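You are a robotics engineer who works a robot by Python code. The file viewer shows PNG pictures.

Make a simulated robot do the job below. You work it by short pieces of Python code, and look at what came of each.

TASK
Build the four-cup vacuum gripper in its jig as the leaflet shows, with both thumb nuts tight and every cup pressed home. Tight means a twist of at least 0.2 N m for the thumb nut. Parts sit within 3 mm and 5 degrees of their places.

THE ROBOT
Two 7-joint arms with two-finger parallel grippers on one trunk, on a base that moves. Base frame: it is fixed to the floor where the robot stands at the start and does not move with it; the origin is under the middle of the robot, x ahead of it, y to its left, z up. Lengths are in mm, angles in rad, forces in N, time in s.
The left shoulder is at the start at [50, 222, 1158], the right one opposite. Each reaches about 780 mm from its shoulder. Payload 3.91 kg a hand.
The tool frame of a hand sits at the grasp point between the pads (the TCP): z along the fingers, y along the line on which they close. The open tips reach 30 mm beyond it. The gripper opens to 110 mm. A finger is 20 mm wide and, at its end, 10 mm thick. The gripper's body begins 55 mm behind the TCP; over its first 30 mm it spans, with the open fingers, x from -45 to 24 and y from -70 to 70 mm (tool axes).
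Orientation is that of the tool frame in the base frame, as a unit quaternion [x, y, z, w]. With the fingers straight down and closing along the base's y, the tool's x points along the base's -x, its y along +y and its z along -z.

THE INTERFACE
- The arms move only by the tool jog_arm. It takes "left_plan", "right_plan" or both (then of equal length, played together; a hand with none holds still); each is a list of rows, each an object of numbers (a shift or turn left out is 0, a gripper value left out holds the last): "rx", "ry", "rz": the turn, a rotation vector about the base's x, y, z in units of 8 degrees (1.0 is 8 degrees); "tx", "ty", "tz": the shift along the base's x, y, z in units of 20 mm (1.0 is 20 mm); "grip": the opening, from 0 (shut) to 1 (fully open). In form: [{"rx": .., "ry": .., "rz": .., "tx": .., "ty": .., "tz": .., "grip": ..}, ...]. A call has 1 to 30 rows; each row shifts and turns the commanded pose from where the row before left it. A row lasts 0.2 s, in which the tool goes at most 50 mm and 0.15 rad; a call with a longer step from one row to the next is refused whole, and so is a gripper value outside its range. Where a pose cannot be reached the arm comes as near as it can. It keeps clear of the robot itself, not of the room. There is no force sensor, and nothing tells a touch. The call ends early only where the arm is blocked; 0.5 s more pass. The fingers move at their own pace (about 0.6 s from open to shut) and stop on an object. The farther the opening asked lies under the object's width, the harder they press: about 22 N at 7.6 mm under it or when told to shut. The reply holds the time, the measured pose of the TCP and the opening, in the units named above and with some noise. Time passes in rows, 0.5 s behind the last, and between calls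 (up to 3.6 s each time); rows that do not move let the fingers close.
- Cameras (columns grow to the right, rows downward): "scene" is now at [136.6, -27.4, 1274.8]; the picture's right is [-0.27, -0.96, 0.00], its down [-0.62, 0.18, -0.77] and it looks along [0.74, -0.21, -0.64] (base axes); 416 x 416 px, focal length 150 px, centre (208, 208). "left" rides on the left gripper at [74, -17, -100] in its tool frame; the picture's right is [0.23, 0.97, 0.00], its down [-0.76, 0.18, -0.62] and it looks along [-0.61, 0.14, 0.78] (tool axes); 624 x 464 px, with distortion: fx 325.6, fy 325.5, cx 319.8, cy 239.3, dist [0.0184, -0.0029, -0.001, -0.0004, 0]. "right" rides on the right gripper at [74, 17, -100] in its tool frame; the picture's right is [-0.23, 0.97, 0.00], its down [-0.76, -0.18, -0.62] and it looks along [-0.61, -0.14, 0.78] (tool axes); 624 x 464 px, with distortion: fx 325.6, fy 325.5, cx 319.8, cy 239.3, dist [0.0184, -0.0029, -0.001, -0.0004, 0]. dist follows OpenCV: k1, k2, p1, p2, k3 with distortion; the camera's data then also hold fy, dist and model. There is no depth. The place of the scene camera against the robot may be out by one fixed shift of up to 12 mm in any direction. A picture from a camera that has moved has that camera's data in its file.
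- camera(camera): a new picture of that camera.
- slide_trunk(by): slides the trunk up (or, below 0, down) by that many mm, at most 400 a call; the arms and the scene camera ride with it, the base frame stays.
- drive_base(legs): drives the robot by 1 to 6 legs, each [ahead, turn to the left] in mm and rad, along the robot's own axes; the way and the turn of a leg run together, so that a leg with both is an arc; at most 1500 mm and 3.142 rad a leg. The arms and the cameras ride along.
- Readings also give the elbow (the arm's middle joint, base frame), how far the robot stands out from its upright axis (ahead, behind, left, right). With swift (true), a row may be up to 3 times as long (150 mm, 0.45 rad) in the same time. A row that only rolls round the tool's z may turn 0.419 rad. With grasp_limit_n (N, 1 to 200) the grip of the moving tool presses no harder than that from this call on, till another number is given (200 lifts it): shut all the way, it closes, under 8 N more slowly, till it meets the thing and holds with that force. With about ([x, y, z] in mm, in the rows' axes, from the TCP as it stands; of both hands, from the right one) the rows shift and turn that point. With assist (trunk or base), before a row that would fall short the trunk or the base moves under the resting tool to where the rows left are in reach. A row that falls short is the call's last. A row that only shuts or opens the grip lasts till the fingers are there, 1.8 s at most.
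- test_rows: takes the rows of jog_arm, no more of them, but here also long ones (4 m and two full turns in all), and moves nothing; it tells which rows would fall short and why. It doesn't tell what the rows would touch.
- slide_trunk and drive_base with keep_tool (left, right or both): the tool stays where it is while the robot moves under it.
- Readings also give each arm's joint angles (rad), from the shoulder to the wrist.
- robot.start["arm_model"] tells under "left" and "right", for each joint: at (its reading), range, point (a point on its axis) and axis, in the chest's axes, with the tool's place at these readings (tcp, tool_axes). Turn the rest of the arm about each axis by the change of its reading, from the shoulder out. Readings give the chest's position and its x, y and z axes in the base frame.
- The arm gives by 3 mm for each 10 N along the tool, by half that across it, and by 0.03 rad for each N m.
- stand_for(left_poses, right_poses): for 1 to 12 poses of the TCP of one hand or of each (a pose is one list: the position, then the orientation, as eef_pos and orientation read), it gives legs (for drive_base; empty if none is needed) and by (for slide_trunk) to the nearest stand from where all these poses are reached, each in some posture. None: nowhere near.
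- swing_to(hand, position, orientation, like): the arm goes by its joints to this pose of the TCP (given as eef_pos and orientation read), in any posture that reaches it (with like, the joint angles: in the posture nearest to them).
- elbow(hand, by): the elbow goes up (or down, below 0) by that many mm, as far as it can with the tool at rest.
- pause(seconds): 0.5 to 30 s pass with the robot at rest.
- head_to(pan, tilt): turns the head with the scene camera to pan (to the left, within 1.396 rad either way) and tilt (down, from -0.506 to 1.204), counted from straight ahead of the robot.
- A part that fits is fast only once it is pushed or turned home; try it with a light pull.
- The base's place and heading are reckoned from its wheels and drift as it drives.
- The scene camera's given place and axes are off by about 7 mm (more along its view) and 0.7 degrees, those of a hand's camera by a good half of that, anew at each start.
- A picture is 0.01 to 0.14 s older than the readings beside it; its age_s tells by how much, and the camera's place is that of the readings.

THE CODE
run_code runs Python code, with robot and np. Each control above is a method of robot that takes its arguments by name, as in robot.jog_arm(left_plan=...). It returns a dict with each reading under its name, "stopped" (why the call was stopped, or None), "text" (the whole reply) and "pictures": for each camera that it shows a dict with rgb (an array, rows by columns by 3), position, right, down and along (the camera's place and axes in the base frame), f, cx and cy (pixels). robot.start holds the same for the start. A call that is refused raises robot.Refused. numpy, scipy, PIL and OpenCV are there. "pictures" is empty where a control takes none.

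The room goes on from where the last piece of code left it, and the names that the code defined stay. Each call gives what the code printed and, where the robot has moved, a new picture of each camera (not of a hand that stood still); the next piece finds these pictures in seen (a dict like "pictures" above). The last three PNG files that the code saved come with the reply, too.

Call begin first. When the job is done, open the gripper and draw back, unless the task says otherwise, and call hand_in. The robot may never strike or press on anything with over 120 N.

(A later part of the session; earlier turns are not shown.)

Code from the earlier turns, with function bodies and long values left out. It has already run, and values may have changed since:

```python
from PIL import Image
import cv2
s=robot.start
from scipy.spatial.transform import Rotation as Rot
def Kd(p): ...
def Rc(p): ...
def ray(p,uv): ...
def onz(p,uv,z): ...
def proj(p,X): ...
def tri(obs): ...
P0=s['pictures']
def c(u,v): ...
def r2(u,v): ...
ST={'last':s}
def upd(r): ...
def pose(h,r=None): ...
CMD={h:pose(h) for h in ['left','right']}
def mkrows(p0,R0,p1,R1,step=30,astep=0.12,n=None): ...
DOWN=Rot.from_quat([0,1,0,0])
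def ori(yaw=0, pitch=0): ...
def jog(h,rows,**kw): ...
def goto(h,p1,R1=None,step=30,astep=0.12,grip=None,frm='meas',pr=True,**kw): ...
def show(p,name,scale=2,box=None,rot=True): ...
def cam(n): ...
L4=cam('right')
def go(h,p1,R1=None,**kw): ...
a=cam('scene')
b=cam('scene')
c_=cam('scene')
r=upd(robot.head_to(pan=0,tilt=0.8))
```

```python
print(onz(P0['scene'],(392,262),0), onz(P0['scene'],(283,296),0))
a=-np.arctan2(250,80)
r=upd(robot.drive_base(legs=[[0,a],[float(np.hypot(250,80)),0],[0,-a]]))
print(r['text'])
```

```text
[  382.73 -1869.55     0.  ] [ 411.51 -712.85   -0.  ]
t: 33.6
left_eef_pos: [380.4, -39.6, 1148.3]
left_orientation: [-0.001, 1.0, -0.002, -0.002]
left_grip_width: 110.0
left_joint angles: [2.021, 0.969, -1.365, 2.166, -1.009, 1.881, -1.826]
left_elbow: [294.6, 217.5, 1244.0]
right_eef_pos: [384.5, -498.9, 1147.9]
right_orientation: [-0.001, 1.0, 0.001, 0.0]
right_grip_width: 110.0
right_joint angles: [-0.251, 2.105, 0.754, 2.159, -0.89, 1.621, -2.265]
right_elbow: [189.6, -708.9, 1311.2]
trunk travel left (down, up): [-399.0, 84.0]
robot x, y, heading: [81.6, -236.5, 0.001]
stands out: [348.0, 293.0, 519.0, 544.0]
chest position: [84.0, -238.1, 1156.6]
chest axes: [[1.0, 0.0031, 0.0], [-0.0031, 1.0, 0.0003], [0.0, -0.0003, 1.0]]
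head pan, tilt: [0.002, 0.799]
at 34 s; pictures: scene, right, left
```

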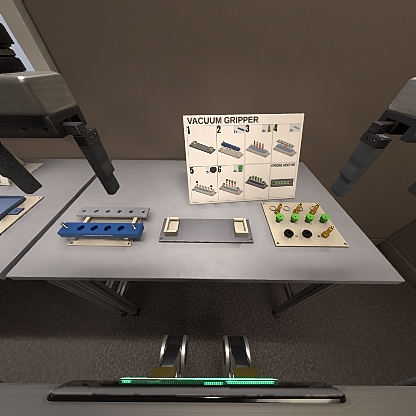

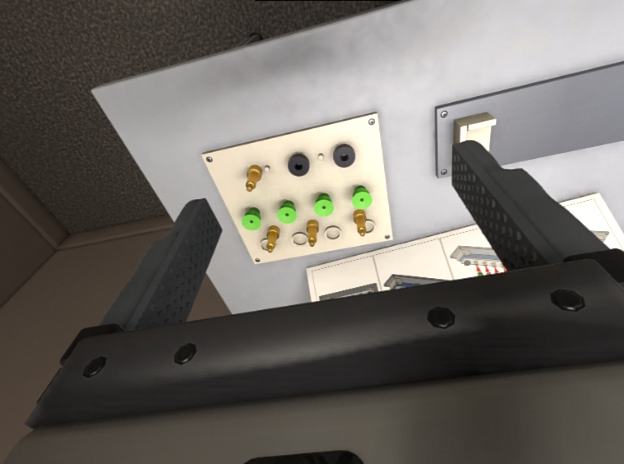

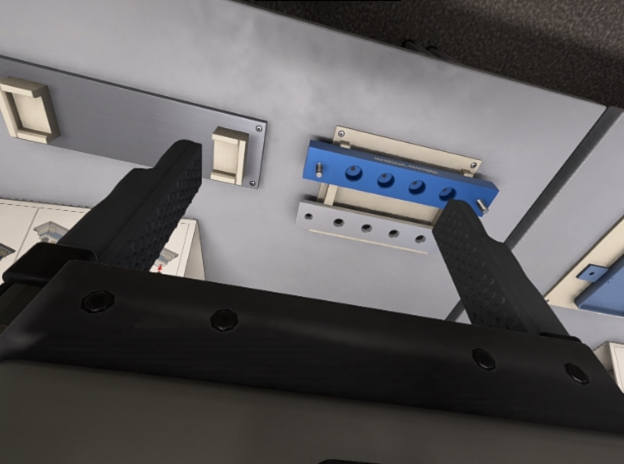

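```python
for h in ['left','right']: CMD[h]=pose(h)
LOG=[]
def go(h,p1,R1=None,**kw):
    r=goto(h,p1,R1,frm='cmd',**kw)
    LOG.append((h,CMD[h][0].copy(),CMD[h][1],)+pose(h)+(r[h+'_joint angles'],r['chest position']))
    return r
V={}
def snap(h,name=None,settle=True):
    if settle: upd(robot.pause(seconds=0.5))
    p=cam(h); p=dict(p)
    p['hand']=h; p['cmd']=(CMD[h][0].copy(),CMD[h][1]); p['meas']=pose(h); p['q']=ST['last'][h+'_joint angles']; p['chest']=ST['last']['chest position']; p['grip']=ST['last'][h+'_grip_width']
    if name: V[name]=p
    return p
go('right',[500,-540,1030],ori(0,0)); p=snap('right','t1'); show(p,'a.png',2.5,(0,0,624,330))
go('right',[540,-540,980],ori(0,0)); p=snap('right','t2'); show(p,'b.png',2.5,(0,0,624,330))
go('right',[500,-540,960],ori(0,25)); p=snap('right','t3'); show(p,'c.png',2.5,(0,0,624,330))
```

```text
right at [ 499.2 -538.9 1030.4] err [-0.8  1.1  0.4] rot err [0.11 0.11 0.11] grip 110.0 t 35.2
right at [ 539.2 -541.6  978.2] err [-0.8 -1.6 -1.8] rot err [0.23 0.11 0.11] grip 110.0 t 36.7
right at [ 498.6 -540.   958.1] err [-1.4  0.  -1.9] rot err [ 0.06 -0.07  0.25] grip 110.0 t 38.4
at 39 s; pictures: scene, right, a.png, b.png, c.png
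```

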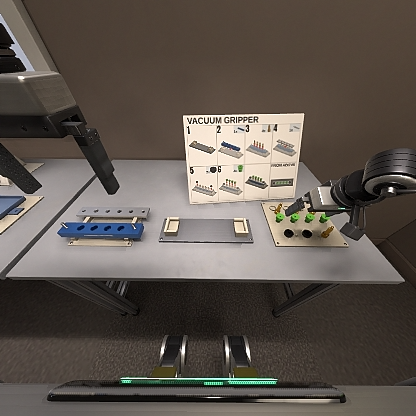

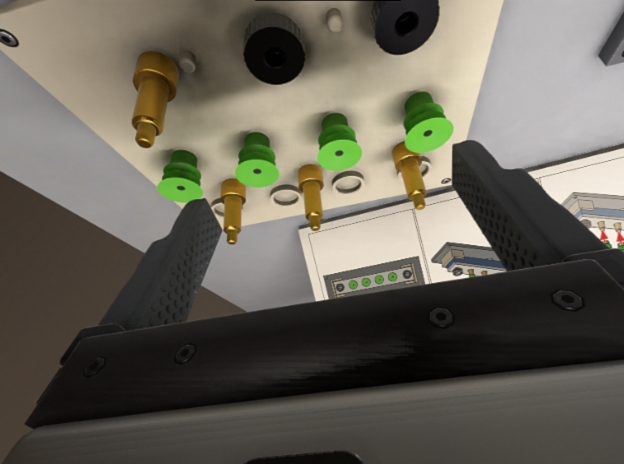

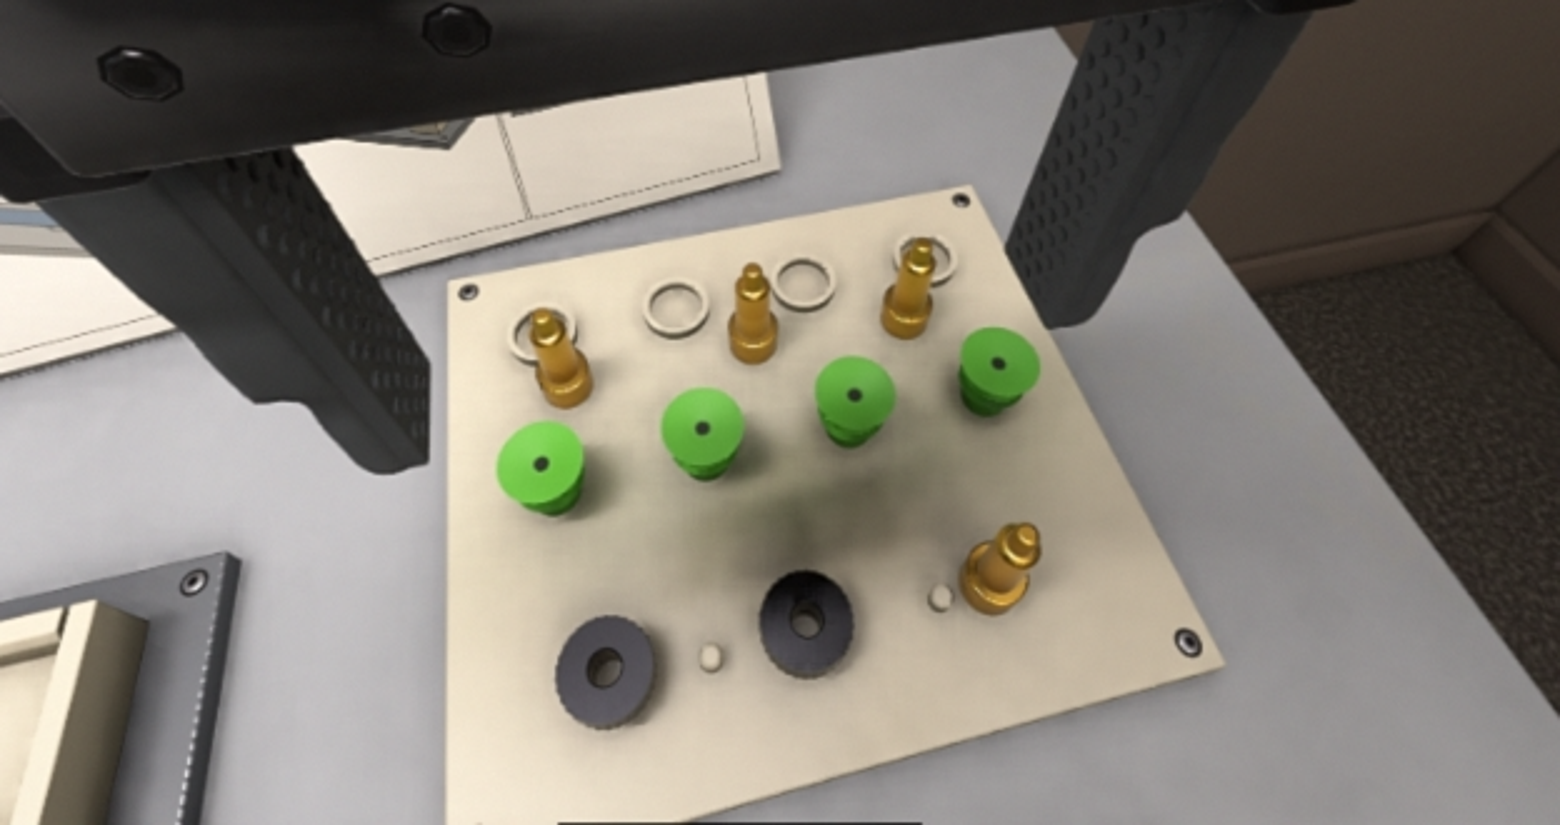

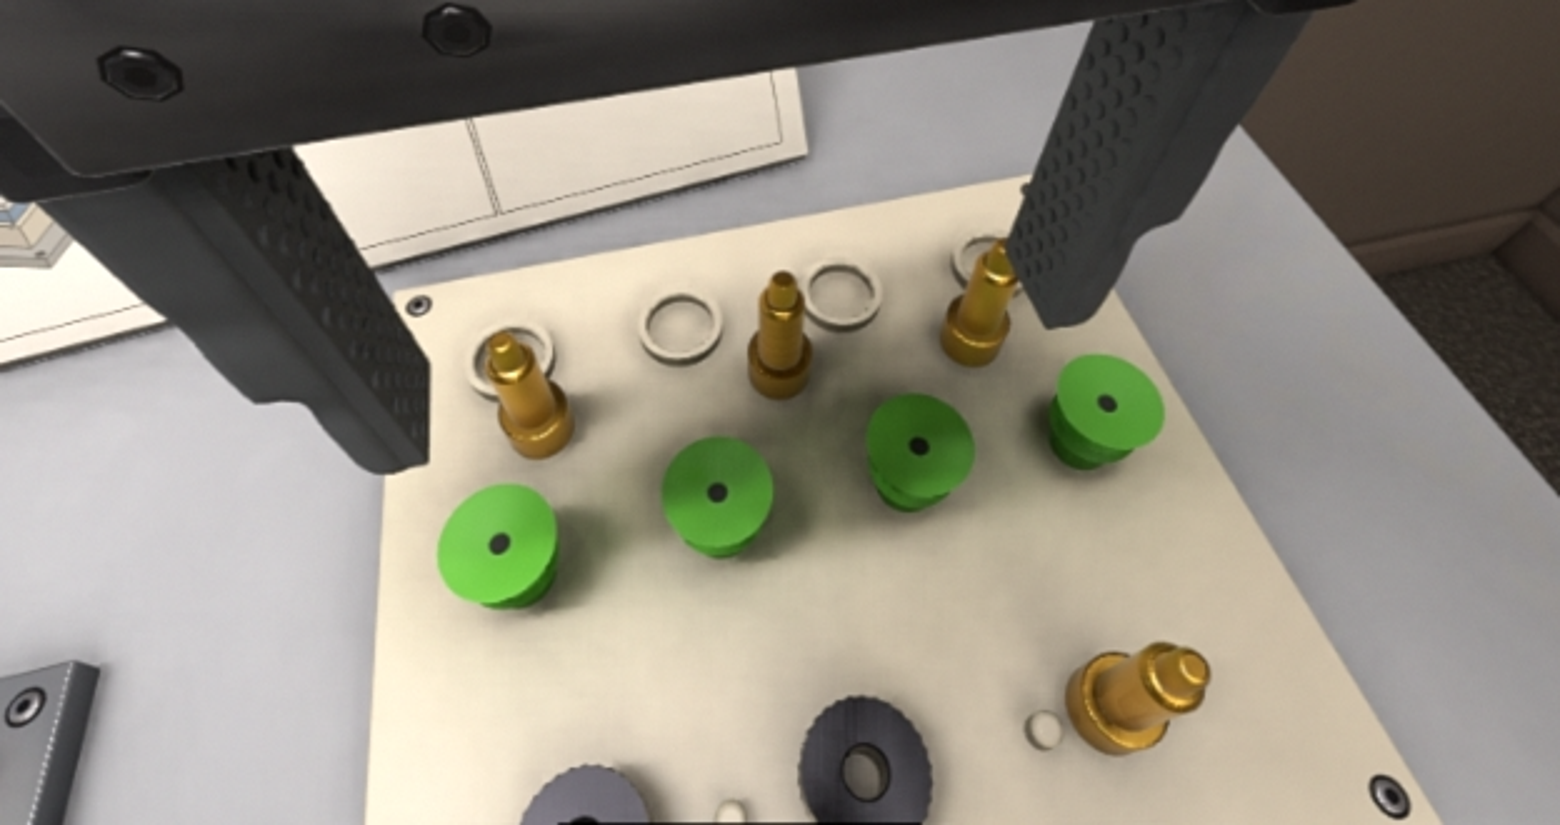

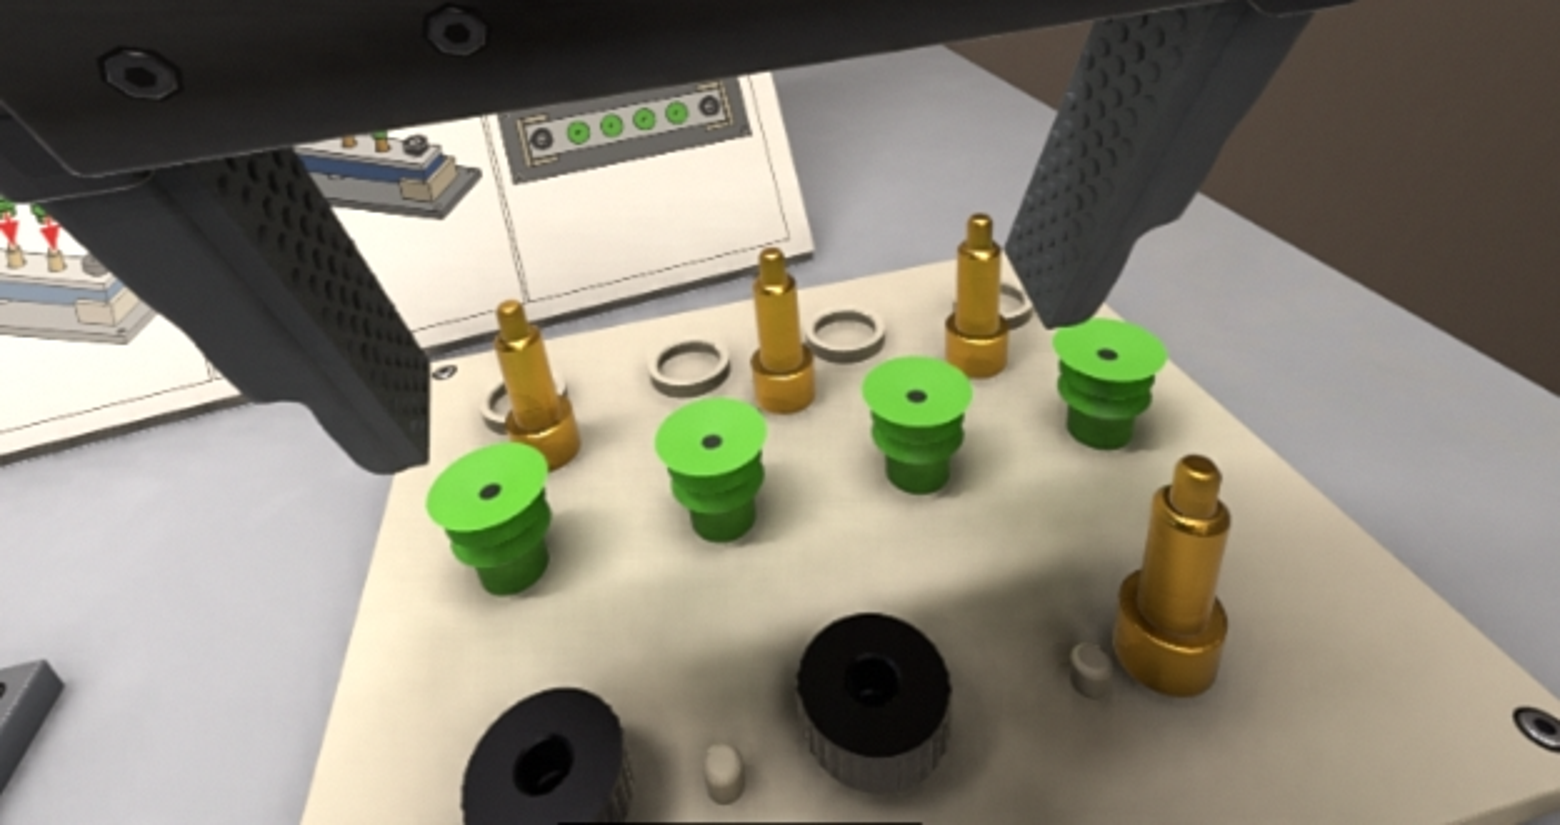

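```python
print(ST['last']['text'])
def ori3(yaw=0,pitch=0,roll=0):
    return Rot.from_euler('z',yaw,degrees=True)*Rot.from_euler('y',-pitch,degrees=True)*Rot.from_euler('x',roll,degrees=True)*DOWN
def view_pose(h,target,R,dist,side=0):
    # put target on the ray through the clear part of the picture
    camp=np.array([74,17 if h=='right' else -17,-100.])
    d=np.array([-0.40,-0.08 if h=='right' else 0.08,0.91]); d/=np.linalg.norm(d)
    return np.array(target)-R.apply(camp+d*dist)
T=[548,-553,898]
cands=[(0,0,0,190),(30,0,0,190),(60,0,0,200),(90,0,0,200),(-30,0,0,190),(-60,0,0,200),(-90,0,0,200),(0,-15,0,200),(0,10,20,210),(0,10,-20,210),(0,0,0,260),(0,30,0,230)]
for cnd in cands:
    R=ori3(*cnd[:3]); p=view_pose('right',T,R,cnd[3])
    print(cnd,p,robot.test_rows(right_plan=mkrows(*CMD['right'],p,R))['text'][:150])
```

```text
t: 38.9
left_eef_pos: [380.4, -39.1, 1148.2]
left_orientation: [-0.003, 1.0, -0.001, -0.002]
left_grip_width: 110.0
left_joint angles: [2.021, 0.97, -1.365, 2.166, -1.009, 1.881, -1.826]
left_elbow: [294.6, 217.5, 1244.0]
right_eef_pos: [498.5, -540.1, 957.9]
right_orientation: [-0.001, 0.976, 0.0, 0.216]
right_grip_width: 110.0
right_joint angles: [-0.67, 2.012, 0.424, 2.22, -1.885, 0.887, -2.053]
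right_elbow: [231.8, -724.9, 1250.1]
trunk travel left (down, up): [-399.0, 84.0]
robot x, y, heading: [81.6, -236.5, 0.001]
stands out: [436.0, 293.0, 519.0, 561.0]
chest position: [83.9, -237.9, 1156.6]
chest axes: [[1.0, 0.0034, 0.0], [-0.0034, 1.0, 0.0], [0.0, 0.0, 1.0]]
head pan, tilt: [0.002, 0.799]
(0, 0, 0, 190) [ 545.79 -554.76  971.38] every row is in reach
(30, 0, 0, 190) [ 546.97 -555.63  971.38] right hand would fall short: row 6 (row 6: joint 1, 7 at its end (1 is at the shoulder); short by 4.0 mm and 0.035 rad; another posture of the arm rea
(60, 0, 0, 200) [ 545.72 -558.87  980.5 ] right hand would fall short: row 6, 7, 8, 9, 10 (row 6: joint 1, 7 at its end (1 is at the shoulder); short by 3.0 mm and 0.052 rad; another posture o
(90, 0, 0, 200) [ 548.96 -559.22  980.5 ] right hand would fall short: row 6, 7, 8, 9, 10, 11, 12, 13, 14 (row 6: joint 7 at its end (1 is at the shoulder); short by 3.0 mm and 0.052 rad; anot
(-30, 0, 0, 190) [ 545.21 -553.42  971.38] every row is in reach
(-60, 0, 0, 200) [ 544.06 -548.09  980.5 ] every row is in reach
(-90, 0, 0, 200) [ 547.04 -546.78  980.5 ] every row is in reach
(0, -15, 0, 200) [ 563.34 -553.96  979.3 ] every row is in reach
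(0, 10, 20, 210) [ 522.98 -584.48  980.97] every row is in reach
(0, 10, -20, 210) [ 522.96 -521.81  981.07] every row is in reach
(0, 0, 0, 260) [ 517.71 -549.14 1035.25] every row is in reach
(0, 30, 0, 230) [ 477.25 -551.55  984.03] every row is in reach
at 39 s; pictures: scene
```

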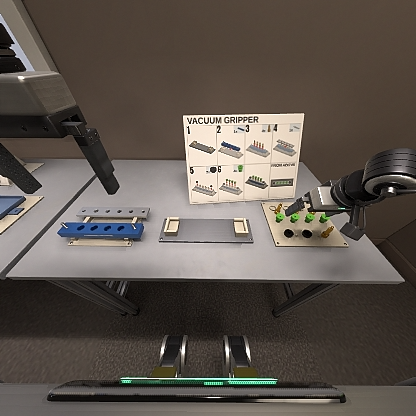

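```python
cands=[(0,0,0,195),(15,0,0,200),(-30,0,0,195),(-60,0,0,205),(-90,0,0,205),(-90,20,0,230),(-45,20,0,230),(0,-15,0,205),(0,10,20,225),(0,10,-20,225),(0,0,0,260),(0,30,0,230),(0,0,0,195)]
for i,cnd in enumerate(cands):
    R=ori3(*cnd[:3]); p=view_pose('right',T,R,cnd[3])
    t=robot.test_rows(right_plan=mkrows(*CMD['right'],p,R))['text']
    if 'every row' not in t: print('skip',cnd,t[:200]); continue
    go('right',p,R); snap('right','c%d'%i)
ims=[cv2.resize(V[k]['rgb'][:330],(468,248)) for k in V if k[0]=='c']
while len(ims)%4: ims.append(ims[0]*0)
Image.fromarray(np.vstack([np.hstack(ims[i:i+4]) for i in range(0,len(ims),4)])).save('a.png')
```

```text
right at [ 544.1 -553.7  976.5] err [0.32 0.66 0.56] rot err [0.11 0.34 0.11] grip 110.0 t 40.0
right at [ 541.6 -555.9  981.2] err [-0.64 -0.37  0.7 ] rot err [0.08 0.24 0.17] grip 110.0 t 41.6
right at [ 541.9 -553.5  977.2] err [-1.77 -1.43  1.26] rot err [ 0.17  0.19 -0.27] grip 110.0 t 43.9
right at [ 543.5 -544.7  983.8] err [ 0.09  1.45 -1.27] rot err [ 0.11  0.2  -0.16] grip 110.0 t 45.7
right at [ 546.3 -545.1  984.9] err [-1.15 -0.33 -0.17] rot err [ 0.16  0.16 -0.4 ] grip 110.0 t 47.6
right at [ 547.6 -496.3  993.8] err [-1.85  1.97 -1.21] rot err [-0.03 -0.17 -0.05] grip 110.0 t 49.1
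right at [ 507.9 -512.   995.7] err [-2.42  1.27  0.69] rot err [ 0.14 -0.23  0.41] grip 110.0 t 51.4
right at [ 560.3 -553.1  984.6] err [-2.29  0.45  0.37] rot err [0.36 0.06 0.07] grip 110.0 t 54.1
right at [ 514.2 -587.5  992.7] err [-0.55  0.53 -0.29] rot err [-0.01  0.19  0.13] grip 110.0 t 56.0
right at [ 513.3 -516.3  992.3] err [-1.58 -0.31  0.01] rot err [-0.37 -0.36  0.05] grip 110.0 t 58.1
right at [ 515.6 -549.8 1035.6] err [-2.11 -0.66  0.35] rot err [0.34 0.   0.34] grip 110.0 t 59.8
right at [ 475.9 -550.3  983.4] err [-1.35  1.25 -0.63] rot err [ 0.03 -0.02 -0.11] grip 110.0 t 61.7
right at [ 542.2 -555.3  977.1] err [-1.58 -0.94  1.16] rot err [0.   0.23 0.  ] grip 110.0 t 63.6
at 64 s; pictures: scene, right, a.png
```

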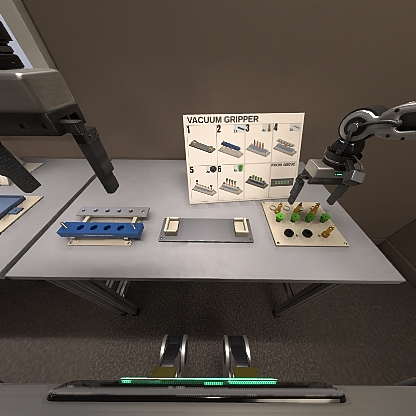

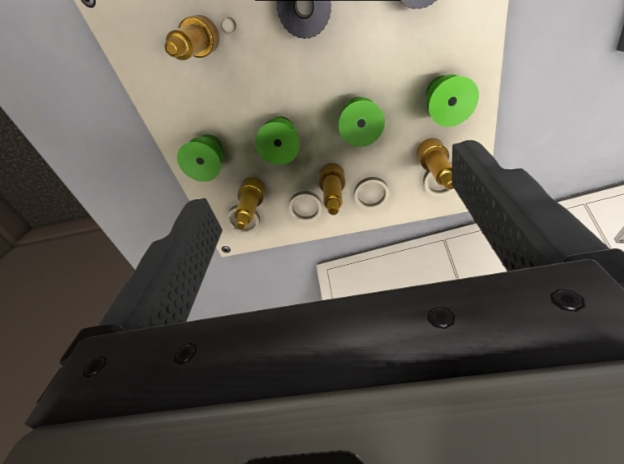

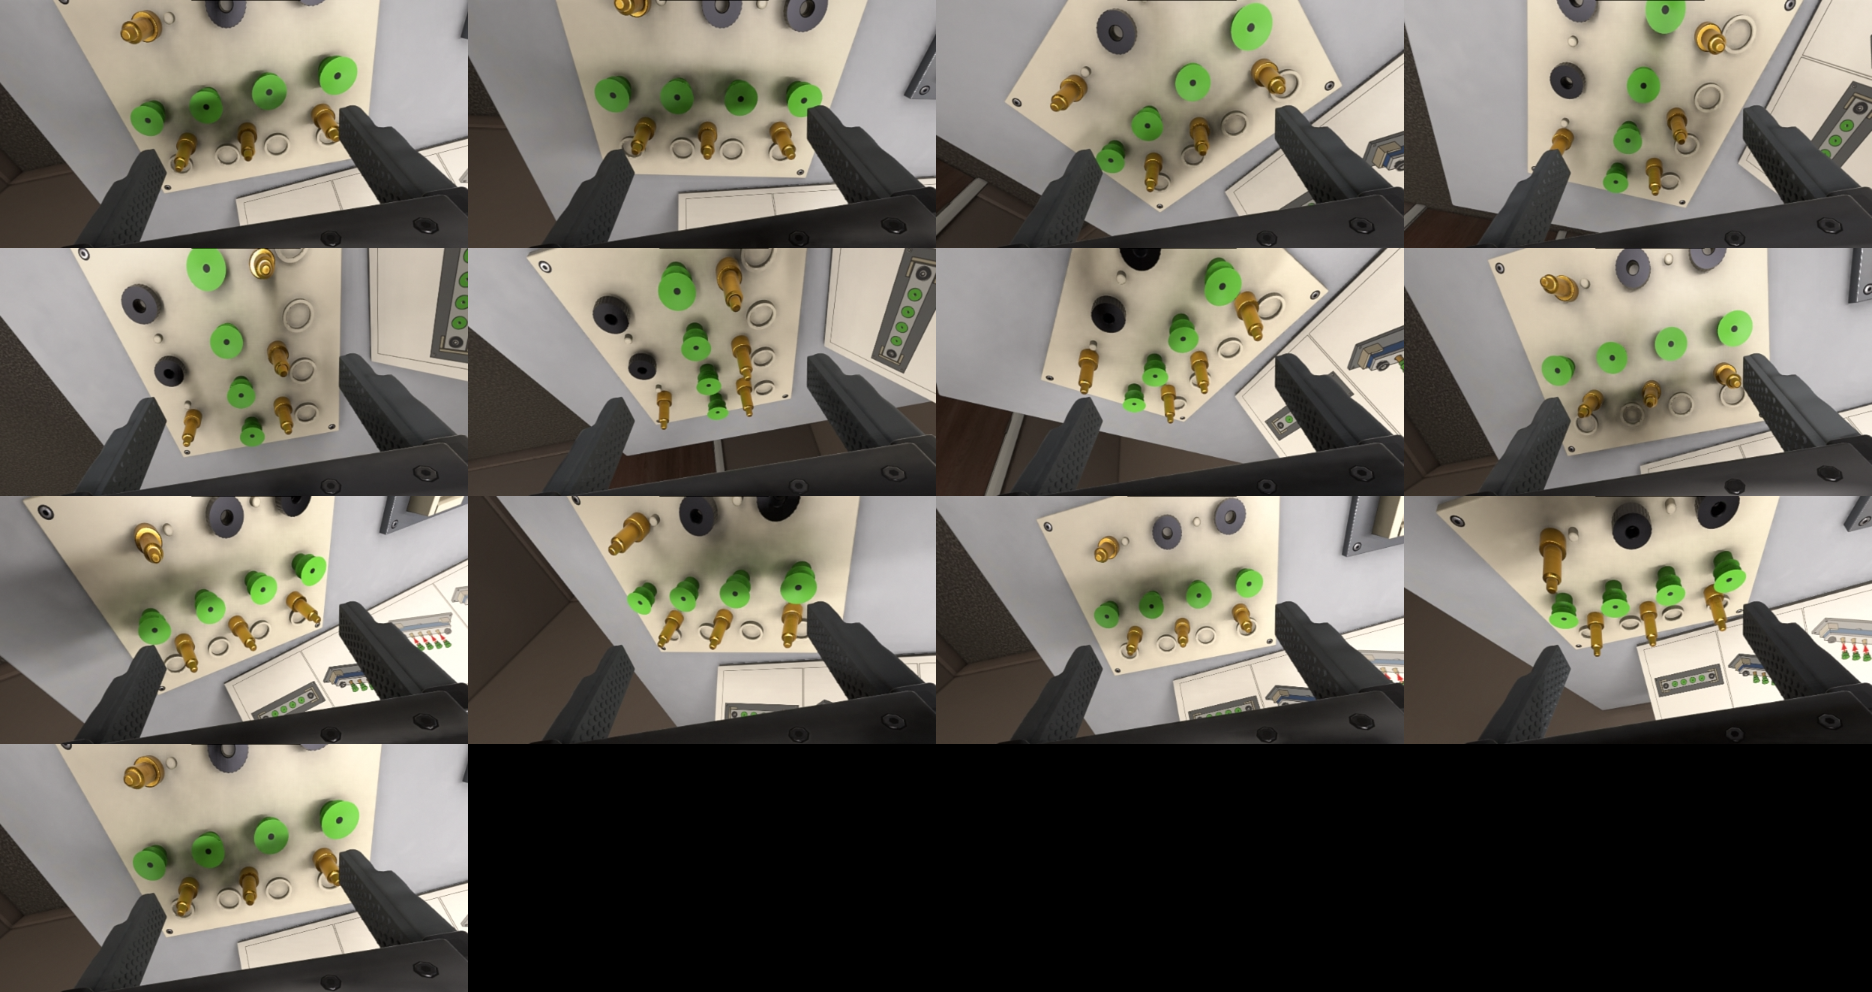

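```python
from scipy import ndimage as ndi
from scipy.optimize import least_squares
def dots(p):
    im=p['rgb'].astype(float); g=im[...,1]-0.5*(im[...,0]+im[...,2])
    m=g>30
    holes=ndi.binary_fill_holes(m)&~m
    lab,n=ndi.label(holes); out=[]
    for i in range(1,n+1):
        a=lab==i
        if not 6<a.sum()<400: continue
        reg=ndi.binary_dilation(a,iterations=3); ring=ndi.binary_dilation(reg,iterations=2)&~reg
        G=im[...,1]; bg=np.median(G[ring]); w=np.clip(bg-G-0.1*(bg-G[a].min()),0,None)*reg
        yy,xx=np.indices(G.shape); out.append(np.array([(w*xx).sum()/w.sum(),(w*yy).sum()/w.sum()]))
    return out
keys=[k for k in V]
D={k:dots(V[k]) for k in keys}
cups0=np.array([onz(V['t2'],d,897) for d in D['t2']]); cups0=cups0[np.argsort(-cups0[:,1])]
OBS=[]
for k in keys:
    for j,X in enumerate(cups0):
        u=proj(V[k],X); d=[np.linalg.norm(u-x) for x in D[k]]
        if d and min(d)<22: OBS.append((k,'cup%d'%j,D[k][int(np.argmin(d))]))
for j in range(4): print(tri([(V[k],uv) for k,n,uv in OBS if n=='cup%d'%j]))
def inv25(u,v): return (623.5-(u+0.5)/2.5+0.0,329.5-(v+0.5)/2.5)
print(tri([(V['t1'],inv25(468,291)),(V['t2'],inv25(418,304)),(V['t3'],inv25(445,372))]))
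print(tri([(V['t1'],inv25(1187,642)),(V['t2'],inv25(1389,795)),(V['t3'],inv25(1538,727))]))
print(onz(V['t1'],inv25(961,200),868))
# nominal hand-eye
for k in ['t1','c4','c8']:
    p=V[k]; P,R=p['meas']; print(R.inv().apply(p['position']-P), (R.inv()*Rot.from_matrix(Rc(p))).as_rotvec(degrees=True))
```

```text
(array([ 536.79, -482.05,  893.1 ]), [1.23, 0.58, 1.39, 0.29, 1.73, 0.44, 2.77, 3.71, 3.6, 2.79, 1.15, 1.24, 1.12, 2.8, 1.6, 1.36])
(array([ 537.17, -531.47,  892.92]), [1.09, 0.47, 1.26, 0.26, 1.85, 0.35, 2.66, 3.86, 3.47, 2.57, 1.21, 0.95, 1.31, 2.86, 1.34, 1.42])
(array([ 537.43, -580.96,  892.  ]), [0.7, 0.17, 0.5, 0.16, 1.48, 0.72, 2.8, 4.22, 1.06, 0.36, 0.57, 2.44, 0.75, 1.29])
(array([ 537.78, -630.78,  891.74]), [0.75, 0.19, 0.28, 0.2, 1.69, 0.58, 2.56, 4.17, 1.2, 0.44, 2.53, 1.49])
(array([ 625.64, -452.96,  866.11]), [0.33, 0.16, 0.49])
(array([ 451.7 , -657.33,  868.41]), [0.4, 0.44, 0.05])
[ 624.72 -656.54  868.  ]
[  71.87   15.54 -100.57] [-27.31 -34.49  98.65]
[  72.93   18.96 -102.02] [-27.44 -34.53  98.82]
[  73.29   16.14 -101.93] [-27.4  -34.55  98.65]
at 64 s; pictures: none, as the robot has not moved
```

```python
def darkblob(p,u,rad):
    im=p['rgb'].astype(float).mean(2); H,W=im.shape
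    u=np.array(u,float)
    if not(rad+3<u[0]<W-rad-3 and rad+3<u[1]<H-rad-3): return None
    yy,xx=np.indices(im.shape)
    for it in range(4):
        rr=np.hypot(xx-u[0],yy-u[1]); reg=rr<rad*(1.5 if it==0 else 1); ring=(rr>=rad)&(rr<rad+2)
        bg=np.median(im[ring])
        m=reg&(im<bg*0.7); m=ndi.binary_fill_holes(ndi.binary_closing(m,iterations=2))
        if m.sum()<5: return None
        u=np.array([xx[m].mean(),yy[m].mean()])
    rr=np.hypot(xx-u[0],yy-u[1]); ring=(rr>=rad)&(rr<rad+1.5)
    if im[ring].min()<bg*0.6: return None
    return u
scr0={'s0':[625.6,-453,868],'s1':[451.7,-657.3,868.4],'s2':[624.7,-656.5,868],'s3':[451.7,-453,868]}
OBS=[o for o in OBS if o[1].startswith('cup')]
tiles=[]
for k in keys:
    for n,X in scr0.items():
        p=V[k]; dist=(np.array(X)-p['position'])@p['along']
        if dist<30: continue
        u=darkblob(p,proj(p,X),4.2*326/dist+2)
        if u is not None:
            OBS.append((k,n,u))
            t=cv2.getRectSubPix(p['rgb'],(25,25),(float(u[0]),float(u[1]))); t=cv2.resize(t,(125,125),interpolation=cv2.INTER_CUBIC); cv2.drawMarker(t,(62,62),(255,0,0),0,10); cv2.putText(t,k+n,(0,12),0,0.45,(255,0,0)); tiles.append(t)
def sheet(tiles,nc,name):
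    tiles=list(tiles)
    while len(tiles)%nc: tiles.append(tiles[0]*0)
    Image.fromarray(np.vstack([np.hstack(tiles[i:i+nc]) for i in range(0,len(tiles),nc)])).save(name)
sheet(tiles,10,'a.png')
AM=s['arm_model']
def fk(h,q,chest,chestR=np.eye(3)):
    m=AM[h]; P=np.array(m['tcp'],float); R=Rot.from_matrix(np.array(m['tool_axes']).T)
    for i in range(6,-1,-1):
        ax=np.array(m['axis'][i]); ax=ax/np.linalg.norm(ax); r=Rot.from_rotvec(ax*(q[i]-m['at'][i])); o=np.array(m['point'][i])
        P=o+r.apply(P-o); R=r*R
    return np.array(chest)+P,R
HE0={'right':(np.array([74,17,-100.]),Rot.from_matrix(Rc(P0['right']))),'left':(np.array([74,-17,-100.]),Rot.from_matrix(Rc(P0['left'])))}
for h in HE0: HE0[h]=(HE0[h][0],pose(h,s)[1].inv()*HE0[h][1])
def src(p,mode):
    h=p['hand']
    if mode in('cmd','meas'): return p[mode]
    if mode=='fk': return fk(h,p['q'],p['chest'])
    if mode=='fk0': return fk(h,p['q'],[84,-238,1157])
    if mode=='pic':
        R=Rot.from_matrix(Rc(p))*HE0[h][1].inv(); return p['position']-R.apply(HE0[h][0]),R
def mkcam(p,P,R,he):
    q=dict(p); M=(R*he[1]).as_matrix(); q['position']=P+R.apply(he[0]); q['right'],q['down'],q['along']=M.T; return q
def BA(OBS,h,mode,sp=1.0,sr=0.2,spx=0.25,fixhe=None,pr=True):
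    ks=sorted(set(o[0] for o in OBS)); ns=sorted(set(o[1] for o in OBS))
    X0=[tri([(V[k],uv) for k,n,uv in OBS if n==m])[0] for m in ns]
    S={k:src(V[k],mode) for k in ks}
    by={k:[(ns.index(n),uv) for kk,n,uv in OBS if kk==k] for k in ks}
    def unpack(x):
        he=fixhe or (HE0[h][0]+x[:3],HE0[h][1]*Rot.from_rotvec(x[3:6],degrees=True))
        X=x[6:6+3*len(ns)].reshape(-1,3); E=x[6+3*len(ns):].reshape(-1,6); return he,X,E
    def f(x):
        he,X,E=unpack(x); res=[]
        for k,e in zip(ks,E):
            q=mkcam(V[k],S[k][0]+e[:3],Rot.from_rotvec(e[3:],degrees=True)*S[k][1],he)
            res.append((np.atleast_2d(proj(q,X[[i for i,_ in by[k]]]))-np.array([uv for _,uv in by[k]])).ravel()/spx)
        return np.concatenate(res+[(E[:,:3]/sp).ravel(),(E[:,3:]/sr).ravel(),x[:3]/5,x[3:6]/1.0])
    x0=np.concatenate([np.zeros(6),np.ravel(X0),np.zeros(6*len(ks))])
    so=least_squares(f,x0,loss='soft_l1',f_scale=2)
    he,X,E=unpack(so.x); n=2*len(OBS)
    cov=np.linalg.pinv(so.jac.T@so.jac)
    if pr: print(mode,'cost',round(so.cost,1),'he',so.x[:6],'+-',np.sqrt(np.diag(cov))[:6],'px rms',np.sqrt(np.mean(so.fun[:n]**2))*spx,'E rms',np.sqrt((E**2).mean(0)))
    return he,dict(zip(ns,X)),dict(zip(ks,E))
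RES={m:BA(OBS,'right',m) for m in ['cmd','meas','pic','fk','fk0']}
```

```text
cmd cost 16.2 he [-0.01 -2.06 -0.87  0.25 -0.36  0.13] +- [1.18 0.85 2.45 0.18 0.24 0.25] px rms 0.07155755307226959 E rms [0.36 0.53 0.65 0.06 0.06 0.1 ]
meas cost 13.4 he [ 0.17 -1.18 -2.16  0.18 -0.39  0.21] +- [1.19 0.86 2.44 0.18 0.24 0.25] px rms 0.06719684952467862 E rms [0.46 0.61 0.45 0.06 0.05 0.05]
pic cost 12.2 he [ 0.73 -2.35 -0.73  0.04 -0.38  0.24] +- [1.18 0.85 2.42 0.18 0.24 0.25] px rms 0.06588168368943302 E rms [0.34 0.62 0.44 0.05 0.05 0.04]
fk cost 13.7 he [ 0.21 -1.74 -1.96  0.11 -0.37  0.21] +- [1.19 0.86 2.46 0.18 0.24 0.25] px rms 0.06738644316568891 E rms [0.46 0.64 0.45 0.04 0.07 0.05]
fk0 cost 14.9 he [ 1.2  -1.74 -2.75  0.08 -0.3   0.21] +- [1.2  0.85 2.49 0.18 0.24 0.25] px rms 0.06914376653769616 E rms [0.31 0.15 0.92 0.04 0.07 0.05]
at 64 s; pictures: a.png
```

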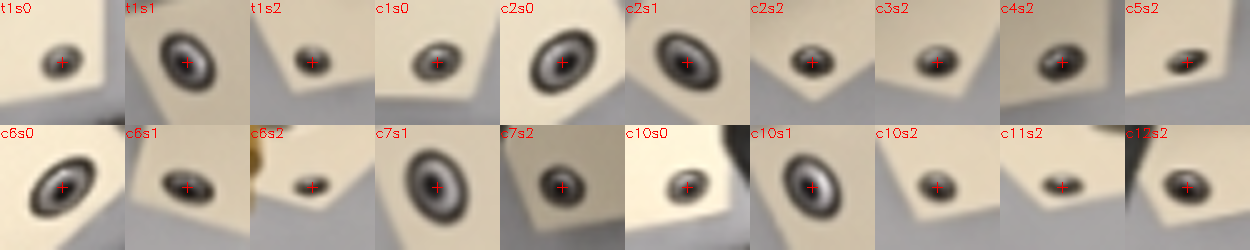

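```python
he,X,E=BA(OBS,'right','fk0',sp=2,sr=0.08,spx=0.12)
for k in keys:
    p=V[k]; f0=src(p,'fk0'); 
    print(k,'E',E[k],'chest',np.array(p['chest'])-[84,-238,1157],'meas-fk0',p['meas'][0]-f0[0],'pic-fk0',src(p,'pic')[0]-f0[0],'cmd-fk0',p['cmd'][0]-f0[0], (p['cmd'][1]*f0[1].inv()).as_rotvec(degrees=True))
print(X)
```

```text
fk0 cost 32.5 he [ 0.67 -1.63 -1.65  0.12 -0.36  0.2 ] +- [1.7  1.02 3.58 0.09 0.12 0.12] px rms 0.06993719177889976 E rms [0.37 0.16 1.03 0.03 0.05 0.05]
t1 E [ 0.1  -0.02  0.28 -0.03  0.1   0.02] chest [-0.1  0.1 -0.4] meas-fk0 [-0.12  0.96 -0.15] pic-fk0 [ 1.77 -0.45  0.24] cmd-fk0 [ 1.08 -0.24 -0.85] [-0.15 -0.04  0.08]
t2 E [-0.   -0.23  0.77 -0.02  0.    0.06] chest [-0.1  0.1 -0.4] meas-fk0 [ 0.01 -0.57 -0.31] pic-fk0 [ 1.93 -0.62  1.11] cmd-fk0 [0.91 1.13 1.49] [-0.18 -0.12  0.08]
t3 E [ 0.4   0.11  0.65  0.02 -0.   -0.03] chest [-0.1  0.1 -0.4] meas-fk0 [ 0.04  0.35 -1.72] pic-fk0 [ 1.9  -0.97  0.16] cmd-fk0 [1.54 0.45 0.38] [ 0.02 -0.02  0.01]
c0 E [-0.45 -0.05  0.16 -0.02  0.   -0.02] chest [-0.1  0.1 -0.4] meas-fk0 [ 0.46  0.55 -0.38] pic-fk0 [ 1.67 -0.71  0.36] cmd-fk0 [ 0.64  0.09 -0.94] [-0.04 -0.11  0.1 ]
c1 E [ 0.25 -0.05  0.53  0.06 -0.02 -0.03] chest [-0.1  0.1 -0.4] meas-fk0 [ 0.57 -0.42  0.51] pic-fk0 [ 1.38 -1.03  0.65] cmd-fk0 [ 1.11  0.15 -0.28] [-0.01 -0.22  0.22]
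c2 E [ 0.24  0.27  0.49 -0.01 -0.05 -0.01] chest [-0.1  0.1 -0.6] meas-fk0 [-0.01  0.24  0.06] pic-fk0 [ 1.75 -0.21  0.33] cmd-fk0 [ 1.56  1.67 -1.1 ] [-0.12 -0.19  0.31]
c3 E [-0.66  0.21  0.07 -0.    0.    0.02] chest [-0.1  0.1 -0.6] meas-fk0 [ 0.67  2.18 -1.19] pic-fk0 [ 1.4  -1.2   0.31] cmd-fk0 [0.58 0.72 0.17] [-0.1  -0.04  0.21]
c4 E [-0.04  0.21  0.76  0.    0.01 -0.09] chest [-0.1  0.1 -0.1] meas-fk0 [-0.1   0.18  0.46] pic-fk0 [ 1.88 -0.8   2.4 ] cmd-fk0 [1.35 0.31 0.93] [-0.1  -0.12  0.19]
c5 E [-0.16  0.18  0.85  0.02 -0.    0.09] chest [-0.1  0.1 -0.3] meas-fk0 [-0.75  1.84  0.57] pic-fk0 [ 2.29 -0.23  1.29] cmd-fk0 [1.2  0.07 2.17] [-0.01  0.06  0.35]
c6 E [-0.11 -0.08  0.22  0.01  0.08  0.03] chest [-0.1  0.1 -0.3] meas-fk0 [-0.85  1.08 -0.45] pic-fk0 [ 2.21 -2.51  0.74] cmd-fk0 [ 1.58 -0.19 -0.64] [-0.07  0.16  0.07]
c7 E [ 0.37 -0.23 -0.86  0.02 -0.02 -0.08] chest [-1.2 -2.9  0. ] meas-fk0 [-0.42 -0.1  -1.46] pic-fk0 [ 2.09  0.04 -0.69] cmd-fk0 [ 2.27 -0.75 -1.73] [-0.16 -0.02  0.2 ]
c8 E [ 0.08 -0.08  1.81  0.02 -0.   -0.01] chest [-1.3 -0.9  1.5] meas-fk0 [0.36 0.3  1.28] pic-fk0 [ 0.73 -1.1   2.84] cmd-fk0 [1.31 0.37 1.67] [-0.03  0.01  0.2 ]
c9 E [-0.24 -0.32 -1.57  0.02  0.   -0.03] chest [-0.3 -0.8 -2.4] meas-fk0 [-0.49 -0.52 -2.8 ] pic-fk0 [ 1.58 -1.   -1.59] cmd-fk0 [ 1.19 -0.21 -3.02] [0.03 0.38 0.12]
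c10 E [ 0.9  -0.   -0.69 -0.04 -0.11 -0.01] chest [-0.3 -0.7 -2.4] meas-fk0 [ 0.69 -0.6  -1.39] pic-fk0 [ 1.54  0.75 -1.34] cmd-fk0 [ 2.9  -0.04 -1.34] [-0.11 -0.05 -0.08]
c11 E [-0.41  0.   -1.87  0.    0.05  0.06] chest [-0.3 -0.8 -2.4] meas-fk0 [-0.06  1.27 -3.19] pic-fk0 [ 0.72  0.04 -1.31] cmd-fk0 [ 1.29  0.32 -2.46] [-0.13 -0.08  0.36]
c12 E [-0.26  0.05 -1.87 -0.06 -0.03  0.03] chest [-0.3 -0.8 -2.6] meas-fk0 [ 0.07  0.76 -2.45] pic-fk0 [ 1.52  0.42 -2.19] cmd-fk0 [ 1.76  1.4  -3.41] [ 0.03 -0.1   0.27]
{'cup0': array([ 534.85, -483.06,  892.32]), 'cup1': array([ 534.61, -533.01,  892.27]), 'cup2': array([ 534.34, -582.99,  892.27]), 'cup3': array([ 534.02, -632.84,  892.35]), 's0': array([ 621.85, -456.51,  868.85]), 's1': array([ 447.06, -659.48,  868.41]), 's2': array([ 620.82, -660.32,  868.82])}
at 64 s; pictures: none, as the robot has not moved
```

```python
CH=np.array([84,-238.])
_src=src
def src(p,mode):
    if mode=='fkz': return fk(p['hand'],p['q'],[CH[0],CH[1],p['chest'][2]])
    return _src(p,mode)
heR,X,E=BA(OBS,'right','fkz',sp=0.35,sr=0.06,spx=0.1)
print(X)
HE={'right':heR,'left':HE0['left']}
def est(h,r=None):
    r=r or ST['last']; return fk(h,r[h+'_joint angles'],[CH[0],CH[1],r['chest position'][2]])
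def C(p):
    if isinstance(p,str): p=V[p]
    return mkcam(p,*src(p,'fkz'),HE[p['hand']])
def toolcam(p): return mkcam(p,np.zeros(3),Rot.identity(),HE[p['hand']])
def mv(h,p1,R1=None,step=30,astep=0.12,grip=None,tol=None,atol=0.25,nmax=4,pr=True,**kw):
    """move so that the estimated pose reaches p1,R1; OFF = command minus estimate in free air"""
    if R1 is None: R1=TG[h][1]
    p1=np.array(p1,float); TG[h]=(p1,R1)
    def do(step,grip):
        pc=p1+OFF[h][0]; Rc_=OFF[h][1]*R1
        rows=mkrows(*CMD[h],pc,Rc_,step,astep)
        if grip is not None:
            for w in rows: w['grip']=grip/110
        r=jog(h,rows,**kw); CMD[h]=(pc,Rc_); return r
    r=do(step,grip)
    if tol:
        for i in range(nmax):
            P,R=est(h); e=P-p1; er=(R*R1.inv()).as_rotvec(degrees=True)
            if np.abs(e).max()<tol and np.abs(er).max()<atol: break
            if r['stopped'] or np.abs(e).max()>6: print('large error'); break
            OFF[h]=(OFF[h][0]-0.8*e,Rot.from_rotvec(-0.8*er,degrees=True)*OFF[h][1]); r=do(step,None)
    P,R=est(h)
    if pr: print(h,'est',P,'err',P-p1,'rot',(R*R1.inv()).as_rotvec(degrees=True),'off',OFF[h][0],'grip',r[h+'_grip_width'],'t',r['t'])
    return r
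OFF={'right':(np.array([1.4,0.3,0.]),Rot.from_rotvec([-0.07,-0.03,0.15],degrees=True)),'left':(np.zeros(3),Rot.identity())}
TG={h:(CMD[h][0]-OFF[h][0],OFF[h][1].inv()*CMD[h][1]) for h in CMD}
print(est('left')[0],CMD['left'][0])
for tgt in [[545,-560,975],[546,-560,975],[546,-561,975],[546,-561,974],[520,-540,975]]:
    mv('right',tgt,ori(0,0)); mv('right',tgt,tol=0.4)
```

```text
fkz cost 62.8 he [ 0.78 -1.97 -1.89  0.1  -0.33  0.19] +- [0.49 0.33 1.08 0.07 0.09 0.09] px rms 0.0708668498621519 E rms [0.31 0.14 0.5  0.03 0.05 0.05]
{'cup0': array([ 534.75, -483.25,  891.67]), 'cup1': array([ 534.54, -533.22,  891.61]), 'cup2': array([ 534.29, -583.24,  891.61]), 'cup3': array([ 534.  , -633.13,  891.68]), 's0': array([ 621.83, -456.62,  868.2 ]), 's1': array([ 447.02, -659.78,  867.76]), 's2': array([ 620.88, -660.57,  868.18])}
[ 382.86  -39.65 1148.87] [ 380.4  -39.6 1148.3]
right est [ 544.98 -561.72  975.41] err [-0.02 -1.72  0.41] rot [-0.14  0.14 -0.27] off [1.4 0.3 0. ] grip 110.0 t 64.5
right est [ 544.5  -559.3   974.93] err [-0.5   0.7  -0.07] rot [ 0.37  0.22 -0.21] off [ 1.05  1.22 -0.03] grip 110.0 t 67.2
right est [ 545.79 -559.27  975.22] err [-0.21  0.73  0.22] rot [0.13 0.14 0.07] off [ 1.05  1.22 -0.03] grip 110.0 t 67.9
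right est [ 547.2  -560.33  975.01] err [ 1.2  -0.33  0.01] rot [-0.35  0.2  -0.07] off [2.16 0.66 0.05] grip 110.0 t 70.0
right est [ 545.53 -561.08  974.51] err [-0.47 -0.08 -0.49] rot [-0.33  0.27 -0.03] off [2.16 0.66 0.05] grip 110.0 t 70.5
right est [ 546.25 -561.59  975.75] err [ 0.25 -0.59  0.75] rot [-0.04 -0.13 -0.1 ] off [1.72 0.26 0.34] grip 110.0 t 72.9
right est [ 545.85 -562.09  973.57] err [-0.15 -1.09 -0.43] rot [-0.1  -0.02 -0.1 ] off [1.72 0.26 0.34] grip 110.0 t 73.4
right est [ 546.27 -561.11  974.57] err [ 0.27 -0.11  0.57] rot [-0.11 -0.08 -0.11] off [1.52 0.59 0.59] grip 110.0 t 75.5
right est [ 519.22 -540.22  975.06] err [-0.78 -0.22  0.06] rot [0.37 0.32 0.07] off [1.52 0.59 0.59] grip 110.0 t 76.4
right est [ 520.67 -540.11  974.68] err [ 0.67 -0.11 -0.32] rot [-0.14  0.33  0.1 ] off [1.33 0.56 1.21] grip 110.0 t 78.7
at 79 s; pictures: scene, right
```

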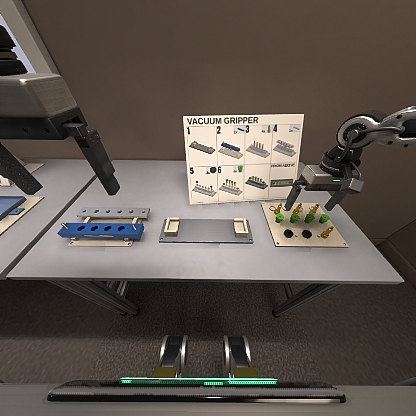

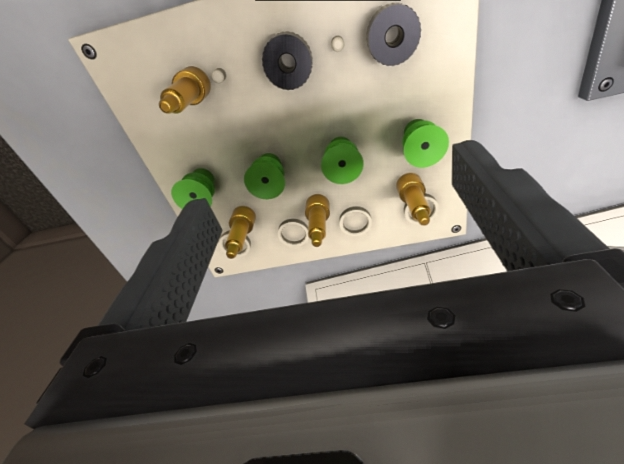

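```python
def rel(h,d=(0,0,0),rv=(0,0,0),n=1,grip=None,**kw):
    pc=CMD[h][0]+np.array(d,float); Rc_=Rot.from_rotvec(rv,degrees=True)*CMD[h][1]
    rows=mkrows(*CMD[h],pc,Rc_,n=n)
    if grip is not None:
        for w in rows: w['grip']=grip/110
    r=jog(h,rows,**kw); CMD[h]=(pc,Rc_); TG[h]=(TG[h][0]+np.array(d,float),Rot.from_rotvec(rv,degrees=True)*TG[h][1]); return r
def dev(h):
    P,R=est(h); return np.concatenate([P-CMD[h][0],(R*CMD[h][1].inv()).as_rotvec(degrees=True)])
for d,n in [((0.02,0,0),1)]*3+[((0,0,0.2),1)]*4+[((0,0,1),1)]*3+[((0,0,1),5)]*3+[((0,0,5),10)]*3:
    r=rel('right',d,n=n); print(d,n,dev('right'),r['t'],r['chest position'][2])
for i in range(3):
    r=upd(robot.pause(seconds=0.5)); print(dev('right'),r['chest position'][2])
```

```text
(0.02, 0, 0) 1 [-1.24 -0.57 -1.36 -0.14  0.09 -0.  ] 79.1 1156.8
(0.02, 0, 0) 1 [-1.26 -0.57 -1.36 -0.14  0.09 -0.  ] 79.4 1156.8
(0.02, 0, 0) 1 [-1.28 -0.57 -1.36 -0.14  0.09 -0.  ] 79.7 1156.8
(0, 0, 0.2) 1 [-1.28 -0.57 -1.56 -0.14  0.09 -0.  ] 80.0 1156.8
(0, 0, 0.2) 1 [-1.32 -0.66 -0.98 -0.17  0.1  -0.02] 80.4 1156.8
(0, 0, 0.2) 1 [-1.15 -0.43 -0.91 -0.14  0.05 -0.  ] 80.7 1156.8
(0, 0, 0.2) 1 [-1.64 -0.49 -0.72 -0.16  0.19 -0.04] 81.2 1156.8
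(0, 0, 1) 1 [-1.44 -0.44 -0.17 -0.15  0.12  0.04] 81.8 1156.8
(0, 0, 1) 1 [-1.44 -0.44 -1.17 -0.15  0.12  0.04] 82.1 1156.8
(0, 0, 1) 1 [-1.2   0.26 -0.81 -0.11  0.07 -0.15] 82.5 1156.8
(0, 0, 1) 5 [-1.41 -0.53 -0.8  -0.07  0.07 -0.07] 83.6 1156.8
(0, 0, 1) 5 [-1.58 -0.47 -1.02 -0.05  0.11 -0.05] 84.8 1156.8
(0, 0, 1) 5 [-1.83 -0.93 -1.24 -0.19  0.18 -0.05] 86.2 1156.8
(0, 0, 5) 10 [-1.2  -0.61 -1.1  -0.13  0.06 -0.09] 88.3 1156.8
(0, 0, 5) 10 [-1.72  0.48 -1.69 -0.11  0.2   0.02] 90.4 1156.8
(0, 0, 5) 10 [-2.37 -0.93 -2.25 -0.16  0.23 -0.07] 92.5 1156.8
[-2.11 -1.15 -2.15 -0.16  0.2  -0.12] 1156.8
[-2.11 -1.15 -2.15 -0.16  0.2  -0.12] 1156.8
[-2.11 -1.15 -2.15 -0.16  0.2  -0.12] 1156.8
at 94 s; pictures: scene, right
```

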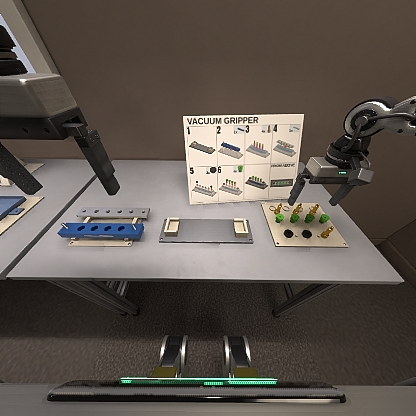

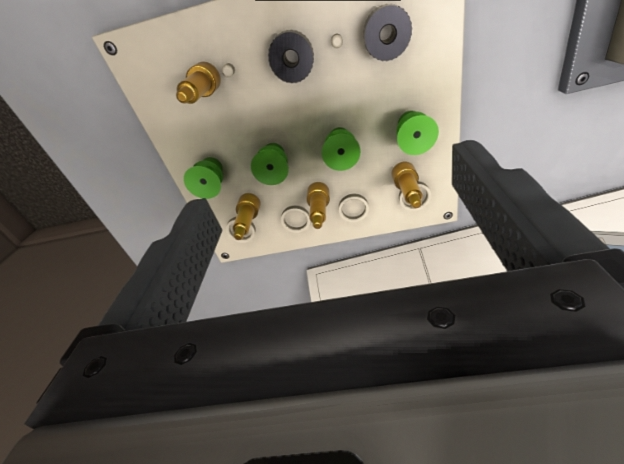

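```python
import time
def settle(t=0.5): return upd(robot.pause(seconds=t))
def mv(h,p1,R1=None,step=30,astep=0.12,grip=None,tol=None,atol=0.2,nmax=4,pr=True,**kw):
    if R1 is None: R1=TG[h][1]
    p1=np.array(p1,float); TG[h]=(p1,R1)
    def do(step,grip):
        pc=p1+OFF[h][0]; Rc_=OFF[h][1]*R1
        rows=mkrows(*CMD[h],pc,Rc_,step,astep)
        if grip is not None:
            for w in rows: w['grip']=grip/110
        r=jog(h,rows,**kw); CMD[h]=(pc,Rc_)
        st=r['stopped']; r=settle(); r['stopped']=st
        return r
    r=do(step,grip); i=0
    if tol:
        for i in range(nmax):
            P,R=est(h); e=P-p1; er=(R*R1.inv()).as_rotvec(degrees=True)
            if np.abs(e).max()<tol and np.abs(er).max()<atol: break
            if r['stopped'] or np.abs(e).max()>6: print('large error'); break
            OFF[h]=(OFF[h][0]-0.8*e,Rot.from_rotvec(-0.7*er,degrees=True)*OFF[h][1]); r=do(step,None)
    P,R=est(h)
    if pr: print(h,'est',P,'err',P-p1,'rot',(R*R1.inv()).as_rotvec(degrees=True),'off',OFF[h][0],'it',i,'grip',r[h+'_grip_width'],'t',r['t'])
    return r
t0=time.time()
for tgt in [[545,-560,975],[546,-560,975],[546,-561,975],[546,-561,974],[520,-540,975]]:
    mv('right',tgt,ori(0,0)); mv('right',tgt,tol=0.4)
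print(time.time()-t0)
```

```text
right est [ 544.96 -560.09  975.52] err [-0.04 -0.09  0.52] rot [-0.13  0.28  0.05] off [1.33 0.56 1.21] it 0 grip 110.0 t 95.3
right est [ 545.59 -560.25  974.45] err [ 0.59 -0.25 -0.55] rot [-0.15 -0.16  0.02] off [1.62 0.41 1.55] it 3 grip 110.0 t 99.9
right est [ 546.53 -559.97  974.69] err [ 0.53  0.03 -0.31] rot [-0.09 -0.19  0.03] off [1.62 0.41 1.55] it 0 grip 110.0 t 100.9
right est [ 545.46 -560.09  974.78] err [-0.54 -0.09 -0.22] rot [0.22 0.18 0.19] off [1.67 0.73 0.94] it 3 grip 110.0 t 105.5
right est [ 545.46 -560.09  974.78] err [-0.54  0.91 -0.22] rot [0.22 0.18 0.19] off [1.67 0.73 0.94] it 0 grip 110.0 t 106.2
right est [ 546.31 -561.09  975.29] err [ 0.31 -0.09  0.29] rot [0.25 0.15 0.19] off [ 2.56 -0.33  1.6 ] it 3 grip 110.0 t 110.9
right est [ 545.78 -561.1   973.72] err [-0.22 -0.1  -0.28] rot [0.2  0.21 0.17] off [ 2.56 -0.33  1.6 ] it 0 grip 110.0 t 111.8
right est [ 546.18 -560.64  974.64] err [0.18 0.36 0.64] rot [-0.18  0.08 -0.35] off [1.47 0.23 1.4 ] it 3 grip 110.0 t 116.5
right est [ 519.06 -539.65  973.58] err [-0.94  0.35 -1.42] rot [-0.26  0.08 -0.39] off [1.47 0.23 1.4 ] it 0 grip 110.0 t 118.0
right est [ 520.   -539.55  975.32] err [0.   0.45 0.32] rot [ 0.09 -0.15 -0.15] off [ 1.73 -0.08  1.7 ] it 3 grip 110.0 t 122.8
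23.425700426101685
at 123 s; pictures: scene, right
```

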